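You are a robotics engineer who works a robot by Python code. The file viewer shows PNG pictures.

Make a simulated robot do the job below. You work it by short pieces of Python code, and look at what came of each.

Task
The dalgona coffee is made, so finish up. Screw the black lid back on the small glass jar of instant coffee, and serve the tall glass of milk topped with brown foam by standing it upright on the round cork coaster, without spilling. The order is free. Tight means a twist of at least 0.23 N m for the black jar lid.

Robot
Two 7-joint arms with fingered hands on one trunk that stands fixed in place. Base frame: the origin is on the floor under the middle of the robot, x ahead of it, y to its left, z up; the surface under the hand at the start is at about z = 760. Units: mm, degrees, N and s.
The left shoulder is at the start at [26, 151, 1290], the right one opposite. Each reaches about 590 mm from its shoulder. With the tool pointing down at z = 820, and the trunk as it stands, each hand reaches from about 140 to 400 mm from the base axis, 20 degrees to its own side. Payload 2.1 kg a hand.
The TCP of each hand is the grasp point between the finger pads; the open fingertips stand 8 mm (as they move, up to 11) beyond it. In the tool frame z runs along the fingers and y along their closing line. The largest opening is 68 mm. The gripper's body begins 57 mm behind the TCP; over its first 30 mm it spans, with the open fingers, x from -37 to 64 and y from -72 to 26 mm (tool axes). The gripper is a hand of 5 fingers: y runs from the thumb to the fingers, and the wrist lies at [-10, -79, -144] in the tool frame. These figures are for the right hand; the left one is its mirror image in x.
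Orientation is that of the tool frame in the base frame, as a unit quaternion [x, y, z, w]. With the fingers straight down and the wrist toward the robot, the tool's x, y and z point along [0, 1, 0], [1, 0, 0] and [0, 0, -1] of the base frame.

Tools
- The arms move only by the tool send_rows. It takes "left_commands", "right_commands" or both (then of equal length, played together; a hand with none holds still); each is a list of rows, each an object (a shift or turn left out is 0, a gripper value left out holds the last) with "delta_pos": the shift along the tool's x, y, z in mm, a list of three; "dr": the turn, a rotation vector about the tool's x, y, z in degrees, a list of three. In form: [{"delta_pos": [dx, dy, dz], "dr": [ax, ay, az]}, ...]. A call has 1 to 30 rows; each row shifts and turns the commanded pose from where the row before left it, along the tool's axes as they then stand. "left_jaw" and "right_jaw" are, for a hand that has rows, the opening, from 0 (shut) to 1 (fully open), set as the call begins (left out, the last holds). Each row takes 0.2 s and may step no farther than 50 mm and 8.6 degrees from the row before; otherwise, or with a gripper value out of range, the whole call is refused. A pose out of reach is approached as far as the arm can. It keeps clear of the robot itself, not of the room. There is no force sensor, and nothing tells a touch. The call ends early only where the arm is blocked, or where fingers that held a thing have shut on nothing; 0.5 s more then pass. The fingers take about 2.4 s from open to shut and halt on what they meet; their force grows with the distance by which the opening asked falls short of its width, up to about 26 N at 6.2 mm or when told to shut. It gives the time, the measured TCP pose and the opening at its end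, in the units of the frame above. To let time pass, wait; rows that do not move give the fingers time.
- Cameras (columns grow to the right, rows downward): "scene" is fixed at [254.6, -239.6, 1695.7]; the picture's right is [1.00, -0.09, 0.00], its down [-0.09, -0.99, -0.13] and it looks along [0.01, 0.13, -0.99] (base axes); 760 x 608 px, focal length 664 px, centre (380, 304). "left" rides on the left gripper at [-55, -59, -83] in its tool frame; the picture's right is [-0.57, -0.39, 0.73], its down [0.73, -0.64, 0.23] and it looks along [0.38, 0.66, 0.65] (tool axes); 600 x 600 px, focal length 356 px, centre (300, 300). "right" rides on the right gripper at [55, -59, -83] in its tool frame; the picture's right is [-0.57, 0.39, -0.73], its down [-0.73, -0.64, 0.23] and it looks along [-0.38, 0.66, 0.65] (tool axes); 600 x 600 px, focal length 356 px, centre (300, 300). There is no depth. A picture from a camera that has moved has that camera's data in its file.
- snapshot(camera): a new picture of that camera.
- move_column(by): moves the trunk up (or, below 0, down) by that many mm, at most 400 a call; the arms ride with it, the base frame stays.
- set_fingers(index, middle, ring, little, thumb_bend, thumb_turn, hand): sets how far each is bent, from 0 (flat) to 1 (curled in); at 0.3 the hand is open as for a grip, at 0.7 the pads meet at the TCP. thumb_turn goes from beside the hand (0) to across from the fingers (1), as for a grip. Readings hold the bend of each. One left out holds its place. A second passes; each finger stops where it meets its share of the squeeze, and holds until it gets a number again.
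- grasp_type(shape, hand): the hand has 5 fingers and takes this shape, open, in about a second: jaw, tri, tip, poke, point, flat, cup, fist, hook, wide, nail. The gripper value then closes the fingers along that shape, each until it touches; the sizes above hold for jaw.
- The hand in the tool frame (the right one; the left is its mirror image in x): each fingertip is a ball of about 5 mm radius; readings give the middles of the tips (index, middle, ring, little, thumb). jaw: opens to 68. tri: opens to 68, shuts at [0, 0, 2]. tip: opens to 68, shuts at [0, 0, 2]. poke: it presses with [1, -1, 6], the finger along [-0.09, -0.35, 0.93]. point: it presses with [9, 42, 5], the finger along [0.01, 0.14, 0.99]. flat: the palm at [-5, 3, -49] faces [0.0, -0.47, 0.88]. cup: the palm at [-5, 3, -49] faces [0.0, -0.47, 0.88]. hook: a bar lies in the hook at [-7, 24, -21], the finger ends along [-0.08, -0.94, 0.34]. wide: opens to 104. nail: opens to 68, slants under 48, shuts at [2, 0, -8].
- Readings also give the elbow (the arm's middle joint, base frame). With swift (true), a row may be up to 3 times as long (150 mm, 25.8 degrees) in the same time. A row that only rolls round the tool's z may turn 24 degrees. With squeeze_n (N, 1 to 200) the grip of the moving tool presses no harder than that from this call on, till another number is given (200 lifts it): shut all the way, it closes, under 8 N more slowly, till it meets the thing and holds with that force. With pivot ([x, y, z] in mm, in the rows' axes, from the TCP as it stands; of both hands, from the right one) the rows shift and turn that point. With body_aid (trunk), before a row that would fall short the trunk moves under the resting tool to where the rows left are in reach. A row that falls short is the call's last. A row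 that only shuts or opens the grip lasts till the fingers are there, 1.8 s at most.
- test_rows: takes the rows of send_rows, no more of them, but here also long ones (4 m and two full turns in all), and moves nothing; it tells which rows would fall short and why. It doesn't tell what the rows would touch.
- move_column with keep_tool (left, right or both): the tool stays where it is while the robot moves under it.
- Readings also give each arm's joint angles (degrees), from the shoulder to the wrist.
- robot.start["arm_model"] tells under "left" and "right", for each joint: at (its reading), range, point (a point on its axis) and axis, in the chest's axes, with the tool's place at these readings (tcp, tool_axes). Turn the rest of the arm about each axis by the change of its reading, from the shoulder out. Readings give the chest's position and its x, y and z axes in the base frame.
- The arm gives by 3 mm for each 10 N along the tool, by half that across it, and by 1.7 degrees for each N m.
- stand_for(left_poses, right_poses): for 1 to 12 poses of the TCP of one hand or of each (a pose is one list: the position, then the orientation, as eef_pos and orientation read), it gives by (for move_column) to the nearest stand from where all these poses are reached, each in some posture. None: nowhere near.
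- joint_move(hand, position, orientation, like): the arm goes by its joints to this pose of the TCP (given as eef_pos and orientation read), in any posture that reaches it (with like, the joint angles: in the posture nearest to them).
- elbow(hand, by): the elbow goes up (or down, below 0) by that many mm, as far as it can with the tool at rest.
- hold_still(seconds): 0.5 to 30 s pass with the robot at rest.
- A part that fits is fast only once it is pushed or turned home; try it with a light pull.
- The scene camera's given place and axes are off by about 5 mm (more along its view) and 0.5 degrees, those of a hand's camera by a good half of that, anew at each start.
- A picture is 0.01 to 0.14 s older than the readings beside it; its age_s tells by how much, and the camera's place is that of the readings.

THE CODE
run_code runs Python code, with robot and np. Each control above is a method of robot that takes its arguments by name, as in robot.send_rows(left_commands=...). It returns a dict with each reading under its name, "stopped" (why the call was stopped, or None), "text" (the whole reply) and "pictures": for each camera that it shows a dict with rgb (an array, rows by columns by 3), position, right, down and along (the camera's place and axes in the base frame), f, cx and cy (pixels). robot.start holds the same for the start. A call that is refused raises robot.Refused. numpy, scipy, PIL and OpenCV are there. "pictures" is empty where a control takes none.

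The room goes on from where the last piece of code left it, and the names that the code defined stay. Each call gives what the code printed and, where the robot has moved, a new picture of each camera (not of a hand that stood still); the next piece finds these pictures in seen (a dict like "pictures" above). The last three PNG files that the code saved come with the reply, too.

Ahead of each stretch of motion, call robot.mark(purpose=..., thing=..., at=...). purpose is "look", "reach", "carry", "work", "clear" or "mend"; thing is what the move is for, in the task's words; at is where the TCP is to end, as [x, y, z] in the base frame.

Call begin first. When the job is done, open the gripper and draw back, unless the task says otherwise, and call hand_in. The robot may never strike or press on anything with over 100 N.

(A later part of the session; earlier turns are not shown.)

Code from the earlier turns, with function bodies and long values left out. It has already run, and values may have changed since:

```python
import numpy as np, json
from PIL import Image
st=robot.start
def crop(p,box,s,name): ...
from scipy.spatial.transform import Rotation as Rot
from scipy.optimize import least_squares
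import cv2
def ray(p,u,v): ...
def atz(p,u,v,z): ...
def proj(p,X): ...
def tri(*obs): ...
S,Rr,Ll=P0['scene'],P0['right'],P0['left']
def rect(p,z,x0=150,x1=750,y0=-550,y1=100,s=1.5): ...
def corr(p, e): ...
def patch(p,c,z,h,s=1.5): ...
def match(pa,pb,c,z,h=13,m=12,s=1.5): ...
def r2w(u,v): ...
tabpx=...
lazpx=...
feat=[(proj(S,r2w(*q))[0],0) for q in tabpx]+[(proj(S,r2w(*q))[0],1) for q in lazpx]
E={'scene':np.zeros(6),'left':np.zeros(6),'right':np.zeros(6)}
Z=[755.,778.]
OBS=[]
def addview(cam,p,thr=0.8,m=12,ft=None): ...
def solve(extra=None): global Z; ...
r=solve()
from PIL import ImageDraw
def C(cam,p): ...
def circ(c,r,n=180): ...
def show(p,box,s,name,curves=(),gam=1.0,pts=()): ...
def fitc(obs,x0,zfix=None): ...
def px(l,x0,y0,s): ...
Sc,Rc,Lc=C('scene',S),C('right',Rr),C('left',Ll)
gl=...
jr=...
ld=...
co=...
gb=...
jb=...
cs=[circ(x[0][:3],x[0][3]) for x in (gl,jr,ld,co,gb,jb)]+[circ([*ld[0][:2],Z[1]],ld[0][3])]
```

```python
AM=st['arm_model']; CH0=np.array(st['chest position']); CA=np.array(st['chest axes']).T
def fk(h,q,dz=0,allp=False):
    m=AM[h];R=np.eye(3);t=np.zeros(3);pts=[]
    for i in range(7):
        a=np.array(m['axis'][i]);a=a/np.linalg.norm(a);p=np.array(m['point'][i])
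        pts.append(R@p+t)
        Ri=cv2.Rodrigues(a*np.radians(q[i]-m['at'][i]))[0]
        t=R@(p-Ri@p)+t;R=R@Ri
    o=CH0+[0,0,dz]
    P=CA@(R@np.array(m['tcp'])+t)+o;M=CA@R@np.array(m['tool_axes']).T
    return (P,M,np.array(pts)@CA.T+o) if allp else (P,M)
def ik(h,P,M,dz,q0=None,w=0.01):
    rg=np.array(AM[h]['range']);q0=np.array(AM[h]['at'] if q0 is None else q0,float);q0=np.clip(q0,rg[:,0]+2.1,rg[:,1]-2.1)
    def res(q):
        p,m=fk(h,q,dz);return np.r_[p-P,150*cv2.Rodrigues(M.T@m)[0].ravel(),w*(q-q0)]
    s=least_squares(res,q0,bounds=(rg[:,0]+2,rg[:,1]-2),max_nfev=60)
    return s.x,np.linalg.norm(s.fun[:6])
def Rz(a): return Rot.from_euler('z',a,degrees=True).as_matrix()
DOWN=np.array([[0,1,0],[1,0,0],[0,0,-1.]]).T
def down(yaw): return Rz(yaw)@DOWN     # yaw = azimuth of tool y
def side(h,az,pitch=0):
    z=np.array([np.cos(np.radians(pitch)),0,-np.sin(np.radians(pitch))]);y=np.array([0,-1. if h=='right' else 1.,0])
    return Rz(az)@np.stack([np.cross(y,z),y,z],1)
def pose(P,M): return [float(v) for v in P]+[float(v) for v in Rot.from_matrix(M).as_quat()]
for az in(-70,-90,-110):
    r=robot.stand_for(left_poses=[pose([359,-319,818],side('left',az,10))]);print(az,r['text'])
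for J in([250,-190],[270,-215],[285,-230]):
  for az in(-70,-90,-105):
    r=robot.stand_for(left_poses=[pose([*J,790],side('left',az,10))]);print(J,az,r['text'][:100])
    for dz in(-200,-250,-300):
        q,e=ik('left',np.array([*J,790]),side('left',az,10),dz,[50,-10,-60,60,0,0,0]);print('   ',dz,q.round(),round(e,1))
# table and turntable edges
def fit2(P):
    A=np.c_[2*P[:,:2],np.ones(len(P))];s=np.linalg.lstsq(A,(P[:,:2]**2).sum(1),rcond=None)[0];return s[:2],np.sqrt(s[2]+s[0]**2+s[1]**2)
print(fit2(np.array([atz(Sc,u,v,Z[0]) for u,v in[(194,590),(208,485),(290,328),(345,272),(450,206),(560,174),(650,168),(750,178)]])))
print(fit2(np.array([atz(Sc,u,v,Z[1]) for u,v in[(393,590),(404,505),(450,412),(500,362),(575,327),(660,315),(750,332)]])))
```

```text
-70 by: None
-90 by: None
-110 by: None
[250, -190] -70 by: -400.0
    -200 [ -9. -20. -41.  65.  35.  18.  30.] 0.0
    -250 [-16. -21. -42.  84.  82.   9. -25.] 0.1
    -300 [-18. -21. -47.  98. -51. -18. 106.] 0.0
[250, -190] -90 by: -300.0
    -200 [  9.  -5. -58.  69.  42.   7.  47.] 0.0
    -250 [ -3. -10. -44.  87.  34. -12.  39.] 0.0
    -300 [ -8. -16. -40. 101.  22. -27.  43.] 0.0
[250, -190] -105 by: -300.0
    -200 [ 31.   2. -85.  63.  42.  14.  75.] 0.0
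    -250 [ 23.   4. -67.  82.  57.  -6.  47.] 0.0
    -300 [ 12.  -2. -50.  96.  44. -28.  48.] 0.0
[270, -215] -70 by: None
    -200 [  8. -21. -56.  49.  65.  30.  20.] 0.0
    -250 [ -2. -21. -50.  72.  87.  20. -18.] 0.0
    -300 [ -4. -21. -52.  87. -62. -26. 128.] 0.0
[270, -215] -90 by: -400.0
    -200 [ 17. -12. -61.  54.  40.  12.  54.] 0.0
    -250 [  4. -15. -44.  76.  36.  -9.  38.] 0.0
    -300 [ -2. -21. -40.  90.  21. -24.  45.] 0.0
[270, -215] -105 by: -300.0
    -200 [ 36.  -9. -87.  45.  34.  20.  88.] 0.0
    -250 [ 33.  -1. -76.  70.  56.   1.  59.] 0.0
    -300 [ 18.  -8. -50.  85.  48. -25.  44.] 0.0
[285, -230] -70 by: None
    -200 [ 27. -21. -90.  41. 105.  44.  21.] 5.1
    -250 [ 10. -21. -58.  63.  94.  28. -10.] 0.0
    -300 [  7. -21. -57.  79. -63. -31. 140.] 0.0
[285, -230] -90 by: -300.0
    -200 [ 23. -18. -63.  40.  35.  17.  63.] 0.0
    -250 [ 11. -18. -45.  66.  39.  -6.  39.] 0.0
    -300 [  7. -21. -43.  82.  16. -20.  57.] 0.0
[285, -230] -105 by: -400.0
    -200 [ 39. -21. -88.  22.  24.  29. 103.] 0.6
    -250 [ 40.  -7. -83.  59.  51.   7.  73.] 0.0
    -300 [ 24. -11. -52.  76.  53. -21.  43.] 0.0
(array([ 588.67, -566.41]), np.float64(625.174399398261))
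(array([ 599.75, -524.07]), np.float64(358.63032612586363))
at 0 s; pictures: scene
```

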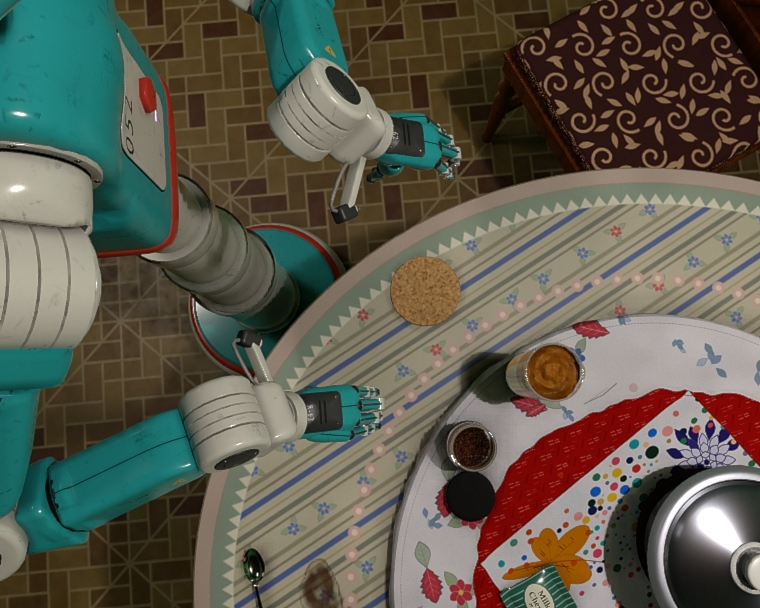

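```python
def cur(r,h): return np.array(r[h+'_eef_pos'],float),Rot.from_quat(r[h+'_orientation']).as_matrix()
def row(a,b):
    return {'delta_pos':[float(v) for v in a[1].T@(b[0]-a[0])],'dr':[float(v) for v in np.degrees(Rot.from_matrix(a[1].T@b[1]).as_rotvec())]}
def rows(start,ps):
    out=[];a=start
    for b in ps:
        b=(np.array(b[0],float),b[1]);out.append(row(a,b));a=b
    return out
L0=cur(st,'left');R0=cur(st,'right')
for J in([240,-170],[255,-195],[280,-210]):
  for az in(-90,-105,-120):
    for dz in(-200,-260):
        r=robot.test_rows(left_commands=rows(L0,[([*J,790-dz],side('left',az,10))]))
        print(J,az,dz,r['text'][:330].replace('\n',' | '))
print(r.keys())
```

```text
[240, -170] -90 -200 left hand would fall short: row 1 (row 1: the arm would meet the robot's body; short by 6.0 mm and 3.0 degrees; another posture of the arm reaches the last pose; with body_aid the robot looks for a place from which the rows are in reach) | left fingertips at the last pose, as now bent (base frame): [[276.0, -172.0, 993.0], [277.0,
[240, -170] -90 -260 every row is in reach | left fingertips at the last pose, as now bent (base frame): [[276.0, -172.0, 1053.0], [277.0, -171.0, 1042.0], [277.0, -166.0, 1032.0], [275.0, -153.0, 1024.0], [199.0, -170.0, 1049.0]]
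[240, -170] -105 -200 every row is in reach | left fingertips at the last pose, as now bent (base frame): [[274.0, -182.0, 993.0], [275.0, -181.0, 982.0], [277.0, -177.0, 972.0], [278.0, -163.0, 964.0], [200.0, -160.0, 989.0]]
[240, -170] -105 -260 every row is in reach | left fingertips at the last pose, as now bent (base frame): [[274.0, -182.0, 1053.0], [275.0, -181.0, 1042.0], [276.0, -177.0, 1032.0], [278.0, -163.0, 1024.0], [200.0, -160.0, 1049.0]]
[240, -170] -120 -200 every row is in reach | left fingertips at the last pose, as now bent (base frame): [[270.0, -191.0, 993.0], [271.0, -191.0, 982.0], [273.0, -186.0, 972.0], [278.0, -174.0, 964.0], [204.0, -151.0, 989.0]]
[240, -170] -120 -260 every row is in reach | left fingertips at the last pose, as now bent (base frame): [[269.0, -191.0, 1053.0], [271.0, -190.0, 1042.0], [273.0, -186.0, 1032.0], [278.0, -174.0, 1024.0], [204.0, -151.0, 1049.0]]
[255, -195] -90 -200 left hand would fall short: row 1 (row 1: the arm would meet the robot's body; short by 9.0 mm and 4.0 degrees; another posture of the arm reaches the last pose; with body_aid the robot looks for a place from which the rows are in reach) | left fingertips at the last pose, as now bent (base frame): [[291.0, -197.0, 993.0], [292.0,
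[255, -195] -90 -260 every row is in reach | left fingertips at the last pose, as now bent (base frame): [[291.0, -197.0, 1053.0], [292.0, -196.0, 1042.0], [292.0, -191.0, 1032.0], [290.0, -178.0, 1024.0], [214.0, -195.0, 1049.0]]
[255, -195] -105 -200 every row is in reach | left fingertips at the last pose, as now bent (base frame): [[289.0, -207.0, 993.0], [290.0, -206.0, 982.0], [292.0, -202.0, 972.0], [293.0, -188.0, 964.0], [215.0, -185.0, 989.0]]
[255, -195] -105 -260 every row is in reach | left fingertips at the last pose, as now bent (base frame): [[289.0, -207.0, 1053.0], [290.0, -206.0, 1042.0], [291.0, -202.0, 1032.0], [293.0, -188.0, 1024.0], [215.0, -185.0, 1049.0]]
[255, -195] -120 -200 every row is in reach | left fingertips at the last pose, as now bent (base frame): [[285.0, -216.0, 993.0], [286.0, -216.0, 982.0], [288.0, -211.0, 972.0], [293.0, -199.0, 964.0], [219.0, -176.0, 989.0]]
[255, -195] -120 -260 every row is in reach | left fingertips at the last pose, as now bent (base frame): [[284.0, -216.0, 1053.0], [286.0, -215.0, 1042.0], [288.0, -211.0, 1032.0], [293.0, -199.0, 1024.0], [219.0, -176.0, 1049.0]]
[280, -210] -90 -200 left hand would fall short: row 1 (row 1: the arm would meet the robot's body; short by 30.0 mm and 12.0 degrees; another posture of the arm reaches the last pose; with body_aid the robot looks for a place from which the rows are in reach) | left fingertips at the last pose, as now bent (base frame): [[316.0, -212.0, 994.0], [317.
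[280, -210] -90 -260 every row is in reach | left fingertips at the last pose, as now bent (base frame): [[316.0, -212.0, 1054.0], [317.0, -211.0, 1043.0], [317.0, -206.0, 1032.0], [315.0, -193.0, 1024.0], [239.0, -210.0, 1050.0]]
[280, -210] -105 -200 every row is in reach | left fingertips at the last pose, as now bent (base frame): [[314.0, -222.0, 994.0], [315.0, -221.0, 983.0], [317.0, -217.0, 972.0], [318.0, -203.0, 964.0], [240.0, -200.0, 990.0]]
[280, -210] -105 -260 every row is in reach | left fingertips at the last pose, as now bent (base frame): [[314.0, -222.0, 1054.0], [315.0, -221.0, 1043.0], [316.0, -217.0, 1032.0], [318.0, -203.0, 1024.0], [240.0, -200.0, 1050.0]]
[280, -210] -120 -200 left hand would fall short: row 1 (row 1: the arm is stretched; short by 7.0 mm and 3.0 degrees; the last pose is in reach with the trunk moved by -100.0 mm; with body_aid the robot looks for a place from which the rows are in reach) | left fingertips at the last pose, as now bent (base frame): [[310.0, -231.0, 994.0], [311.0, -23
[280, -210] -120 -260 every row is in reach | left fingertips at the last pose, as now bent (base frame): [[309.0, -231.0, 1054.0], [311.0, -230.0, 1043.0], [313.0, -226.0, 1032.0], [318.0, -214.0, 1025.0], [244.0, -191.0, 1050.0]]
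dict_keys(['stopped', 'text', 'every row is in reach', 'left fingertips at the last pose, as now bent (base frame)', 'pictures'])
at 0 s; pictures: scene
```

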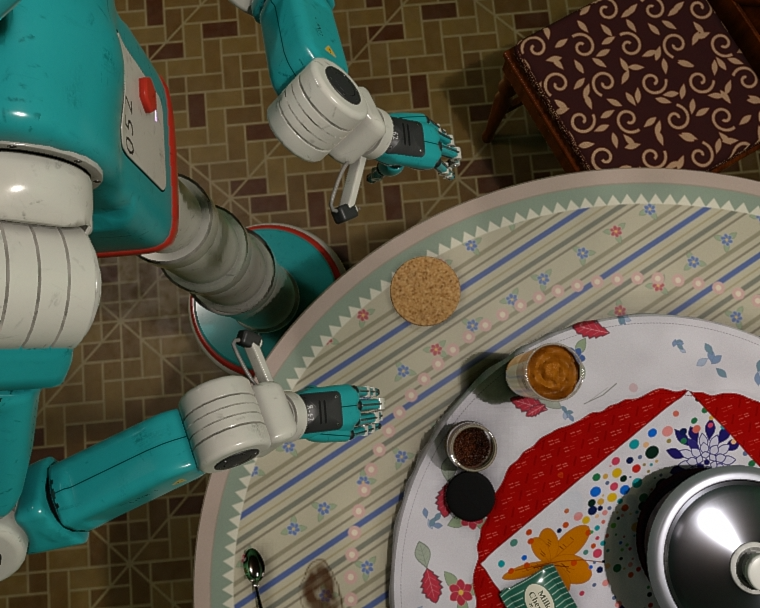

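```python
def T(**k):
    t=robot.test_rows(**k)['text']; return ' | '.join(l for l in t.split('\n') if 'fingertips' not in l)
for J in([255,-195],[275,-210]):
  for dz in(-190,-230):
    for sg in(1,-1):
        ps=[([*J,817-dz],down(sg*a)) for a in range(0,190,10)]
        print(J,dz,sg,T(right_commands=rows(R0,ps))[:260])
dz=-200
for yaw in(0,-20,-40,-60):
    print('jar/lid',yaw,T(right_commands=rows(R0,[([359,-319,900-dz],down(yaw)),([359,-319,840-dz],down(yaw)),([355,-386,790-dz],down(yaw))]))[:200])
for az,az2 in((0,30),(20,50),(40,70),(60,90)):
    print('glass',az,az2,T(right_commands=rows(R0,[([452,-235,870-dz],side('right',az)),([327,-102,845-dz],side('right',az2))]))[:200])
```

```text
[255, -195] -190 1 every row is in reach
[255, -195] -190 -1 right hand would fall short: row 8, 9, 10, 11, 12, 13, 14, 15, 16, 17, 18, 19 (row 8: the arm would meet the other arm; short by 0.0 mm and 5.0 degrees; another posture of the arm reaches the last pose; with body_aid the robot looks for a place from which the 
[255, -195] -230 1 every row is in reach
[255, -195] -230 -1 right hand would fall short: row 12, 13, 14, 15, 16, 17, 18, 19 (row 12: joint 6, 7 at its end (1 is at the shoulder); short by 2.0 mm and 11.0 degrees; another posture of the arm reaches the last pose; with body_aid the robot looks for a place from which the 
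[275, -210] -190 1 every row is in reach
[275, -210] -190 -1 right hand would fall short: row 12, 13, 14, 15, 16, 17, 18, 19 (row 12: the arm would meet the robot's body; short by 0.0 mm and 9.0 degrees; another posture of the arm reaches the last pose; with body_aid the robot looks for a place from which the rows are i
[275, -210] -230 1 every row is in reach
[275, -210] -230 -1 right hand would fall short: row 13, 14, 15, 16, 17, 18, 19 (row 13: joint 6, 7 at its end (1 is at the shoulder); short by 2.0 mm and 10.0 degrees; another posture of the arm reaches the last pose; with body_aid the robot looks for a place from which the rows
jar/lid 0 every row is in reach
jar/lid -20 every row is in reach
jar/lid -40 every row is in reach
jar/lid -60 every row is in reach
glass 0 30 right hand would fall short: row 1, 2 (row 1: the arm would meet the robot's body; short by 52.0 mm and 25.0 degrees; another posture of the arm reaches the last pose; with body_aid the robot looks fo
glass 20 50 every row is in reach
glass 40 70 every row is in reach
glass 60 90 every row is in reach
at 0 s; pictures: scene
```

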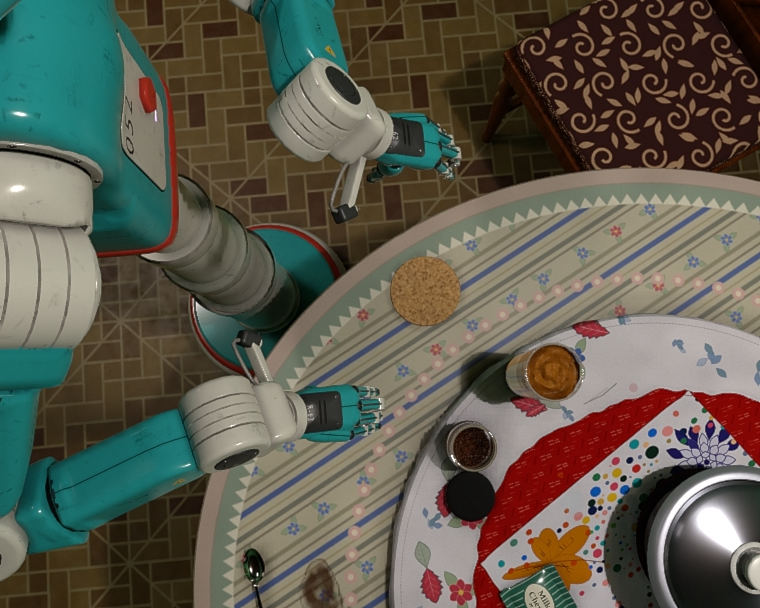

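```python
from scipy.spatial.transform import Slerp
from scipy.interpolate import PchipInterpolator
def ease(n,a=0.25):
    t=(np.arange(n)+.5)/n; v=np.minimum(1,np.minimum(t,1-t)/a+0.1); return np.cumsum(v)/v.sum()
def path(a,b,n,via=(),rot=(0,1)):
    W=np.array([a[0]]+[np.array(v,float) for v in via]+[np.array(b[0],float)],float)
    d=np.r_[0,np.cumsum(np.linalg.norm(np.diff(W,axis=0),axis=1)+1e-6)];f=PchipInterpolator(d/d[-1],W)
    sl=Slerp([0,1],Rot.from_matrix([a[1],b[1]]))
    return [(f(min(s,1)),sl(np.clip((s-rot[0])/(rot[1]-rot[0]),0,1)).as_matrix()) for s in ease(n)]
def mx(rs): return max(np.linalg.norm(r['delta_pos']) for r in rs),max(np.linalg.norm(r['dr']) for r in rs)
def rep(r,hs=('left','right')):
    print('t',r['clock'],'stopped',r['stopped'])
    for h in hs:
        if h+'_eef_pos' in r: print(h,r[h+'_eef_pos'],r[h+'_orientation'],'w',r[h+'_gripper_width'],'q',r[h+'_joint angles'],'elb',r[h+'_elbow'],'\n   bend',r[h+'_bend'],r[h+'_fingertips'])
    print('chest',r.get('chest position'))
J=np.array([258.,-197.]);ML=side('left',-105,12)
Lpre=np.array([*J,791.])-90*ML[:,2]+[0,0,20]
print(Lpre)
lr=rows(L0,path(L0,(Lpre+[0,0,210],ML),14));rr=rows(R0,path(R0,([305,-292,925],down(12)),14))
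print(mx(lr),mx(rr),T(left_commands=lr,right_commands=rr))
```

```text
[ 280.78 -111.97  829.71]
(np.float64(7.95136850291475), np.float64(7.102116820322289)) (np.float64(13.34962081729748), np.float64(1.0742664170006337)) every row is in reach
at 0 s; pictures: scene
```

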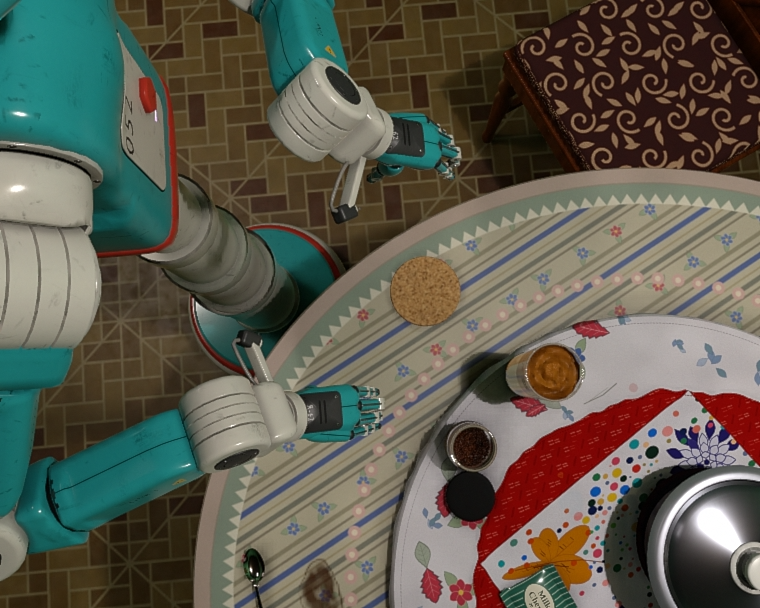

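```python
robot.mark(purpose='reach',thing='small glass jar of instant coffee',at=[359,-319,843])
r=robot.send_rows(left_commands=lr,right_commands=rr);rep(r);P1=r['pictures'];last=r
```

```text
t 4.1 stopped None
left [278.6, -109.5, 1039.6] [0.618, 0.472, -0.498, 0.383] w 67.6 q [39.8, 25.7, -84.2, 92.1, 72.8, 5.8, 52.4] elb [157.9, 225.1, 1127.2] 
   bend [0.3, 0.3, 0.3, 0.3, 0.3, 0.97] [[-3.7, 37.9, 2.5], [6.7, 38.9, 2.9], [17.8, 39.2, 0.2], [27.9, 37.0, -13.1], [0.3, -38.7, 0.3]]
right [304.6, -289.8, 925.1] [0.63, 0.776, 0.002, 0.0] w 67.8 q [-4.4, 49.9, -11.6, 87.0, 55.9, -36.4, -10.6] elb [35.7, -316.9, 1145.4] 
   bend [0.3, 0.3, 0.3, 0.3, 0.3, 0.97] [[4.1, 37.8, 2.2], [-7.3, 39.1, 2.5], [-17.2, 38.2, -0.7], [-28.1, 36.9, -11.8], [-0.6, -38.8, 1.3]]
chest [9.9, -1.9, 1291.0]
at 4 s; pictures: scene, right, left
```

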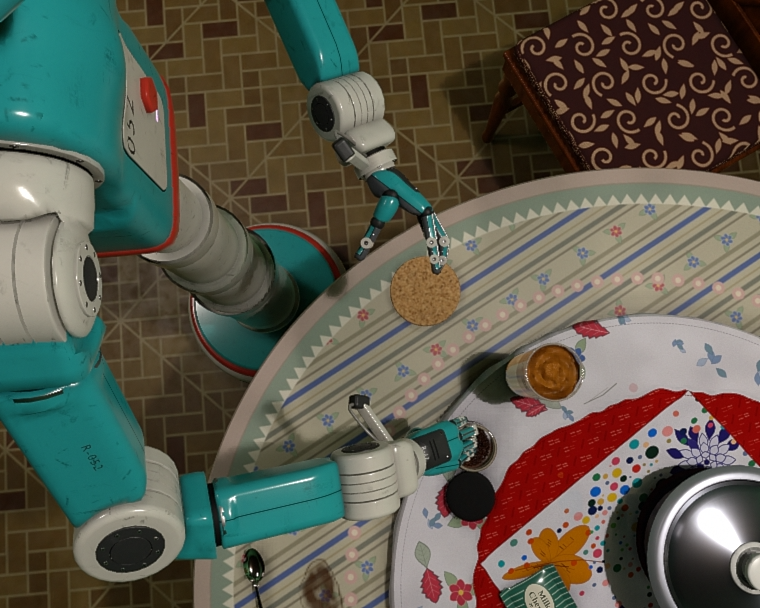

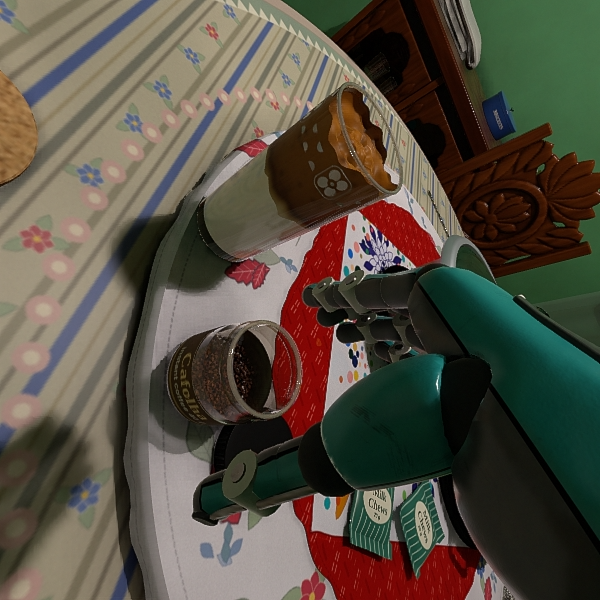

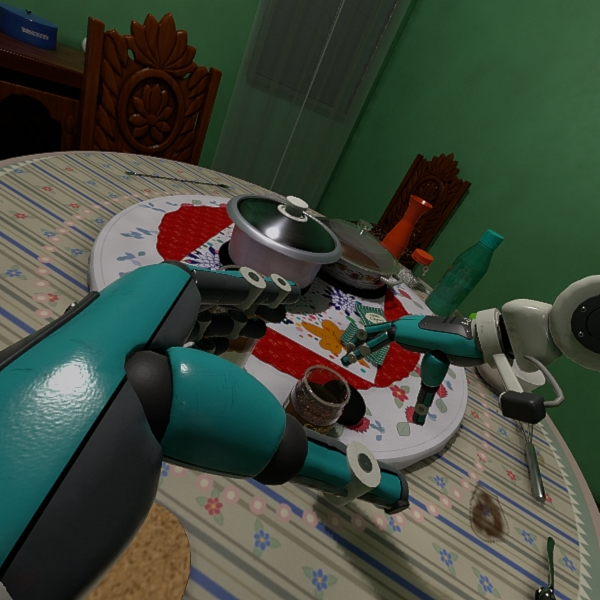

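```python
print(addview('right',P1['right'],m=6),addview('left',P1['left'],m=6))
V={}
def solve(extra=None,verbose=True):
    global Z
    ids=[];[ids.append(id(o[1])) for o in OBS if id(o[1]) not in ids]
    grp={i:[o for o in OBS if id(o[1])==i] for i in ids}
    F=np.array([f[0] for f in feat]);K=np.array([f[1] for f in feat])
    def unp(x): return {'scene':x[0:6],'left':x[6:12],'right':x[12:18]},x[18:20],x[20:].reshape(-1,6)
    def az(p,uv,z):
        d=p['along']+np.outer((uv[:,0]-p['cx'])/p['f'],p['right'])+np.outer((uv[:,1]-p['cy'])/p['f'],p['down'])
        return p['position']+d*((z-p['position'][2])/d[:,2])[:,None]
    def res(x):
        e,z,v=unp(x); W=az(corr(S,e['scene']),F,z[K]); out=[]
        for k,i in enumerate(ids):
            g=grp[i];p=corr(g[0][1],e[g[0][0]]+v[k]);ix=[o[2] for o in g]
            out+=list((W[ix]-az(p,np.array([o[3] for o in g]),z[K[ix]]))[:,:2].ravel()/0.35)
        out+=list(e['scene']/[3,3,6,.3,.3,.3])+list(e['left']/[2,2,3,.2,.2,.2])+list(e['right']/[2,2,3,.2,.2,.2])
        out+=list((v/[.5,.5,.5,.1,.1,.1]).ravel());out.append((z[0]-760)/8)
        if extra: out+=list(extra(e,z))
        return np.array(out)
    x0=np.r_[E['scene'],E['left'],E['right'],Z,np.zeros(6*len(ids))]
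    s=least_squares(res,x0,loss='soft_l1',f_scale=2)
    e,z,v=unp(s.x);E.update(e);Z=list(z);V.update(dict(zip(ids,v)))
    sd=np.sqrt(np.diag(np.linalg.inv(s.jac.T@s.jac)))
    r=s.fun[:2*len(OBS)].reshape(-1,2)*.35
    print(E,np.array(Z),'\nsd',sd[:20],'rms',np.sqrt((r**2).mean()),'max',np.abs(r).max());print(v)
def C(cam,p): return corr(p,E[cam]+V.get(id(p),0))
solve()
R1c,L1c=C('right',P1['right']),C('left',P1['left'])
show(R1c,(155,305,315,485),6,'a.png',(),.7)
show(L1c,(275,355,375,445),10,'b.png',(),.7)
show(R1c,(185,70,415,290),4,'c.png',(),.7)
```

```text
Traceback (most recent call last):
  File "code11", line 2, in <module>
    print(addview('right',P1['right'],m=6),addview('left',P1['left'],m=6))
                          ~~^^^^^^^^^
KeyError: 'right'
at 4 s; pictures: none, as the robot has not moved
```

```python
P1=dict(seen)
print(addview('right',P1['right'],m=6),addview('left',P1['left'],m=6))
V={}
def solve(extra=None,verbose=True):
    global Z
    ids=[];[ids.append(id(o[1])) for o in OBS if id(o[1]) not in ids]
    grp={i:[o for o in OBS if id(o[1])==i] for i in ids}
    F=np.array([f[0] for f in feat]);K=np.array([f[1] for f in feat])
    def unp(x): return {'scene':x[0:6],'left':x[6:12],'right':x[12:18]},x[18:20],x[20:].reshape(-1,6)
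    def az(p,uv,z):
        d=p['along']+np.outer((uv[:,0]-p['cx'])/p['f'],p['right'])+np.outer((uv[:,1]-p['cy'])/p['f'],p['down'])
        return p['position']+d*((z-p['position'][2])/d[:,2])[:,None]
    def res(x):
        e,z,v=unp(x); W=az(corr(S,e['scene']),F,z[K]); out=[]
        for k,i in enumerate(ids):
            g=grp[i];p=corr(g[0][1],e[g[0][0]]+v[k]);ix=[o[2] for o in g]
            out+=list((W[ix]-az(p,np.array([o[3] for o in g]),z[K[ix]]))[:,:2].ravel()/0.35)
        out+=list(e['scene']/[3,3,6,.3,.3,.3])+list(e['left']/[2,2,3,.2,.2,.2])+list(e['right']/[2,2,3,.2,.2,.2])
        out+=list((v/[.5,.5,.5,.1,.1,.1]).ravel());out.append((z[0]-760)/8)
        if extra: out+=list(extra(e,z))
        return np.array(out)
    x0=np.r_[E['scene'],E['left'],E['right'],Z,np.zeros(6*len(ids))]
    s=least_squares(res,x0,loss='soft_l1',f_scale=2)
    e,z,v=unp(s.x);E.update(e);Z=list(z);V.update(dict(zip(ids,v)))
    sd=np.sqrt(np.diag(np.linalg.inv(s.jac.T@s.jac)))
    r=s.fun[:2*len(OBS)].reshape(-1,2)*.35
    print(E,np.array(Z),'\nsd',sd[:20],'rms',np.sqrt((r**2).mean()),'max',np.abs(r).max());print(v)
def C(cam,p): return corr(p,E[cam]+V.get(id(p),0))
solve()
R1c,L1c=C('right',P1['right']),C('left',P1['left'])
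show(R1c,(155,305,315,485),6,'a.png',(),.7)
show(L1c,(275,355,375,445),10,'b.png',(),.7)
show(R1c,(185,70,415,290),4,'c.png',(),.7)
```

```text
18 7
{'scene': array([-4.05,  0.07,  0.8 ,  0.09, -0.2 , -0.2 ]), 'left': array([-1.37, -1.95, -3.66, -0.01,  0.16,  0.14]), 'right': array([ 0.64, -2.94, -2.03,  0.23, -0.22,  0.03])} [759.53 787.76] 
sd [2.53 1.92 3.1  0.13 0.16 0.11 1.05 1.36 1.19 0.1  0.12 0.11 1.2  1.47
 1.31 0.11 0.09 0.1  1.88 1.77] rms 0.24117084596528665 max 1.1130111146329682
[[ 0.18  0.12 -0.11 -0.03 -0.01 -0.07]
 [ 0.12 -0.14 -0.16  0.03  0.01 -0.04]
 [-0.14 -0.27  0.05  0.08 -0.04  0.08]
 [-0.2   0.03  0.07 -0.03  0.03  0.07]]
at 4 s; pictures: a.png, b.png, c.png
```

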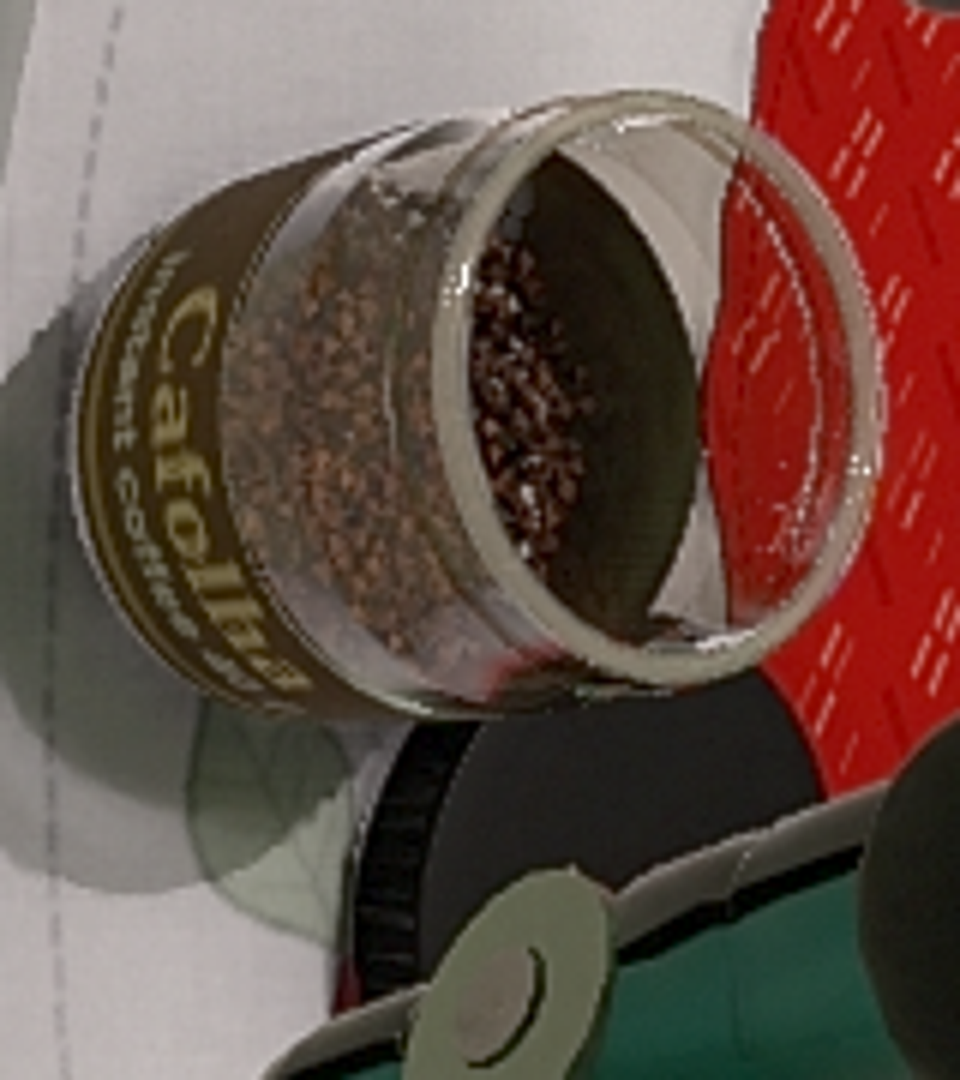

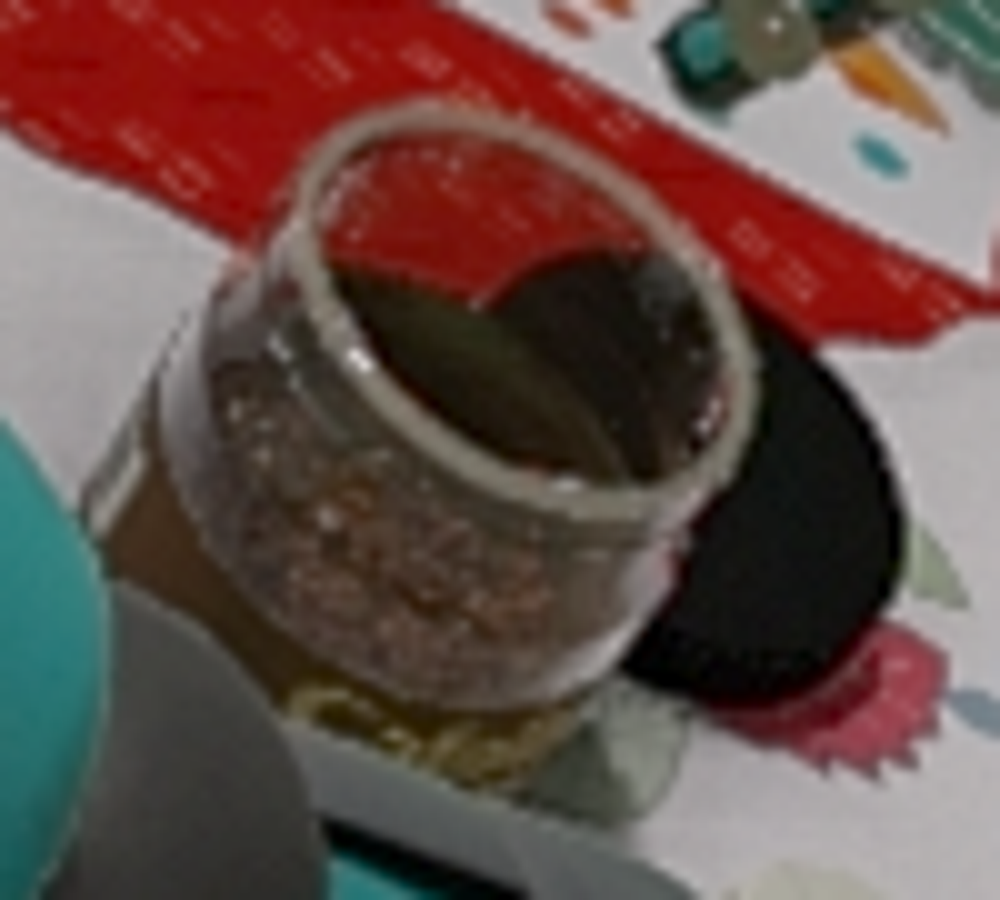

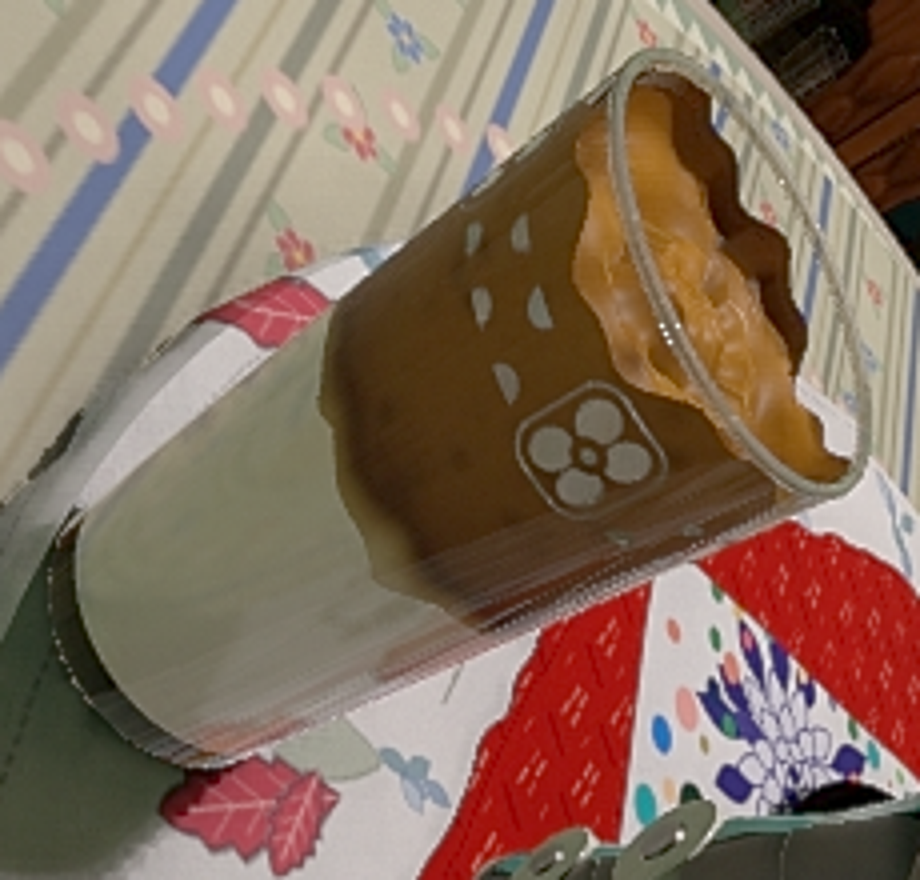

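```python
JR=[('right',Rr,px([(441,290),(580,115),(783,380),(650,563),(490,480),(730,200),(475,165),(750,500)],195,280,8)),
('right',P1['right'],px([(432,380),(465,215),(540,120),(640,88),(770,140),(855,260),(884,420),(850,570),(770,660),(680,688),(560,650),(470,530)],155,305,6)),
('left',P1['left'],px([(297,220),(340,130),(440,98),(580,140),(700,250),(758,400),(710,490),(610,520),(470,480),(345,365)],275,355,10))]
def fit(O,x0,**k): return fitc([(C(c,p),q) for c,p,q in O],x0,**k)
print(fit(JR,[359,-319,853,29]))
r=robot.move_column(by=-210,keep_tool='right');rep(r)
r=robot.grasp_type(shape='wide',hand='right')
r=robot.grasp_type(shape='wide',hand='left');rep(r);last=r
```

```text
(array([ 358.02, -318.21,  852.5 ,   28.9 ]), np.float64(0.3812225893731131))
t 7.7 stopped None
left [279.2, -110.0, 829.7] [0.618, 0.472, -0.498, 0.383] w 67.6 q [33.4, 25.9, -73.4, 97.1, 58.1, -1.7, 58.3] elb [145.9, 223.1, 897.9] 
   bend [0.3, 0.3, 0.3, 0.3, 0.3, 0.97] [[-3.7, 37.9, 2.5], [6.7, 38.9, 2.9], [17.8, 39.2, 0.2], [27.9, 37.0, -13.1], [0.3, -38.7, 0.3]]
right [304.1, -289.7, 925.6] [0.63, 0.776, 0.003, 0.001] w 67.8 q [-21.4, 70.6, 37.1, 122.8, 74.0, -69.4, 9.3] elb [34.1, -362.4, 1015.9] 
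   bend [0.3, 0.3, 0.3, 0.3, 0.3, 0.97] [[4.1, 37.8, 2.2], [-7.3, 39.1, 2.5], [-17.2, 38.2, -0.7], [-28.1, 36.9, -11.8], [-0.6, -38.8, 1.3]]
chest [25.0, -1.5, 1081.5]
t 9.5 stopped None
left [279.2, -110.0, 829.5] [0.618, 0.472, -0.498, 0.383] w 94.7 q [33.3, 25.9, -73.4, 97.1, 58.1, -1.7, 58.3] elb [145.9, 223.1, 897.9] 
   bend [0.1, 0.16, 0.14, 0.02, 0.0, 1.0] [[-4.1, 55.3, -9.2], [7.1, 55.1, -8.1], [18.9, 53.4, -9.3], [29.9, 49.7, -23.3], [-0.4, -55.2, -9.7]]
right [303.8, -291.7, 926.2] [0.63, 0.776, 0.002, 0.0] w 103.5 q [-21.3, 70.8, 36.8, 122.6, 74.0, -69.2, 9.3] elb [31.4, -360.6, 1019.9] 
   bend [0.11, 0.14, 0.11, 0.0, 0.0, 1.0] [[3.6, 55.6, -10.0], [-7.1, 57.3, -9.2], [-17.1, 56.4, -13.2], [-30.3, 49.9, -24.2], [-0.2, -55.5, -9.8]]
chest [25.0, -1.5, 1081.6]
at 10 s; pictures: scene, right, left
```

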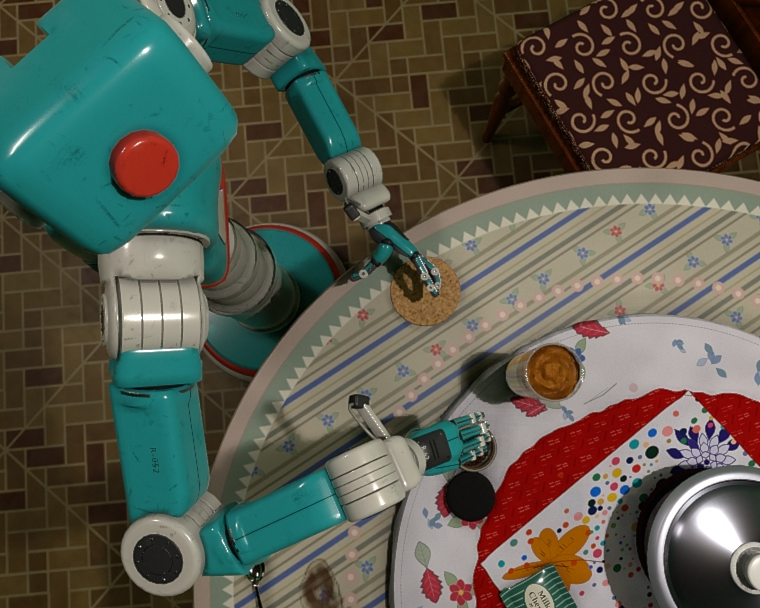

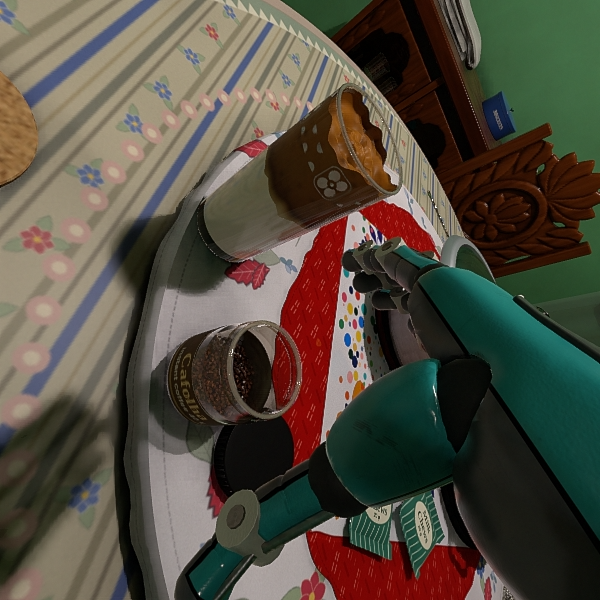

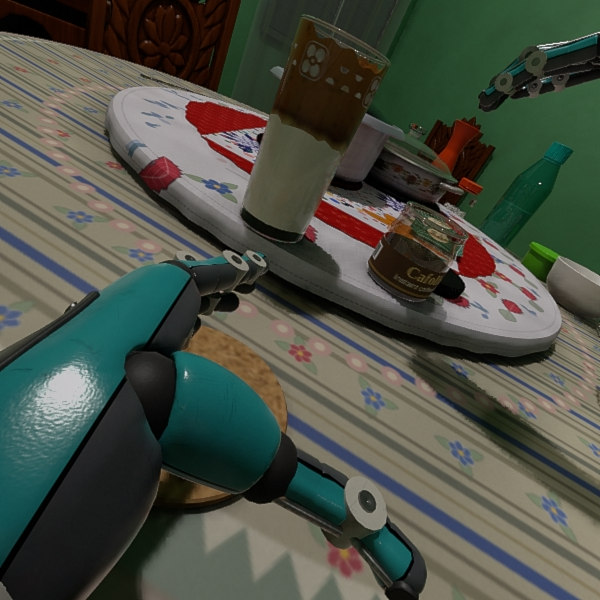

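```python
P2=dict(seen)
print(P1['right']['position'],P2['right']['position'])
print(addview('right',P2['right'],m=6),addview('left',P2['left'],m=6,thr=.75))
solve()
R2c,L2c=C('right',P2['right']),C('left',P2['left'])
jr=fit(JR,[359,-319,853,29])[0];print(jr)
cs=[circ(jr[:3],jr[3]),circ([*jr[:2],Z[1]],30)]
show(L2c,(355,190,480,315),8,'a.png',cs,.7)
show(R2c,(200,405,310,515),9,'b.png',(),.5)
show(L2c,(225,0,405,255),4,'c.png',(),.7)
print(last['chest axes'])
```

```text
[ 233.9 -249.7 1007.3] [ 234.  -249.6 1007.8]
19 28
{'scene': array([-5.83,  1.64,  0.06,  0.13, -0.02, -0.33]), 'left': array([-0.63, -4.14, -4.02, -0.2 , -0.  ,  0.11]), 'right': array([ 1.3 , -2.15, -0.43,  0.39, -0.27,  0.07])} [758.61 786.42] 
sd [2.47 1.76 2.41 0.12 0.14 0.1  1.01 1.41 1.09 0.08 0.09 0.08 1.24 1.1
 1.25 0.1  0.08 0.09 1.15 1.09] rms 0.6052507465676114 max 3.2222683981925115
[[ 0.57  0.26 -0.17 -0.04 -0.02 -0.11]
 [ 0.24 -0.01 -0.13  0.06  0.   -0.01]
 [-0.04 -0.19  0.08  0.06 -0.02  0.04]
 [-0.43 -0.14  0.96  0.01  0.05  0.05]
 [-0.4  -0.19  0.07  0.05 -0.02  0.08]
 [ 0.12 -0.04 -0.86 -0.12 -0.05 -0.01]]
[ 359.37 -319.22  852.01   28.89]
[[0.9949, 0.0002, -0.1006], [0.0, 1.0, 0.0016], [0.1006, -0.0016, 0.9949]]
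at 10 s; pictures: a.png, b.png, c.png
```

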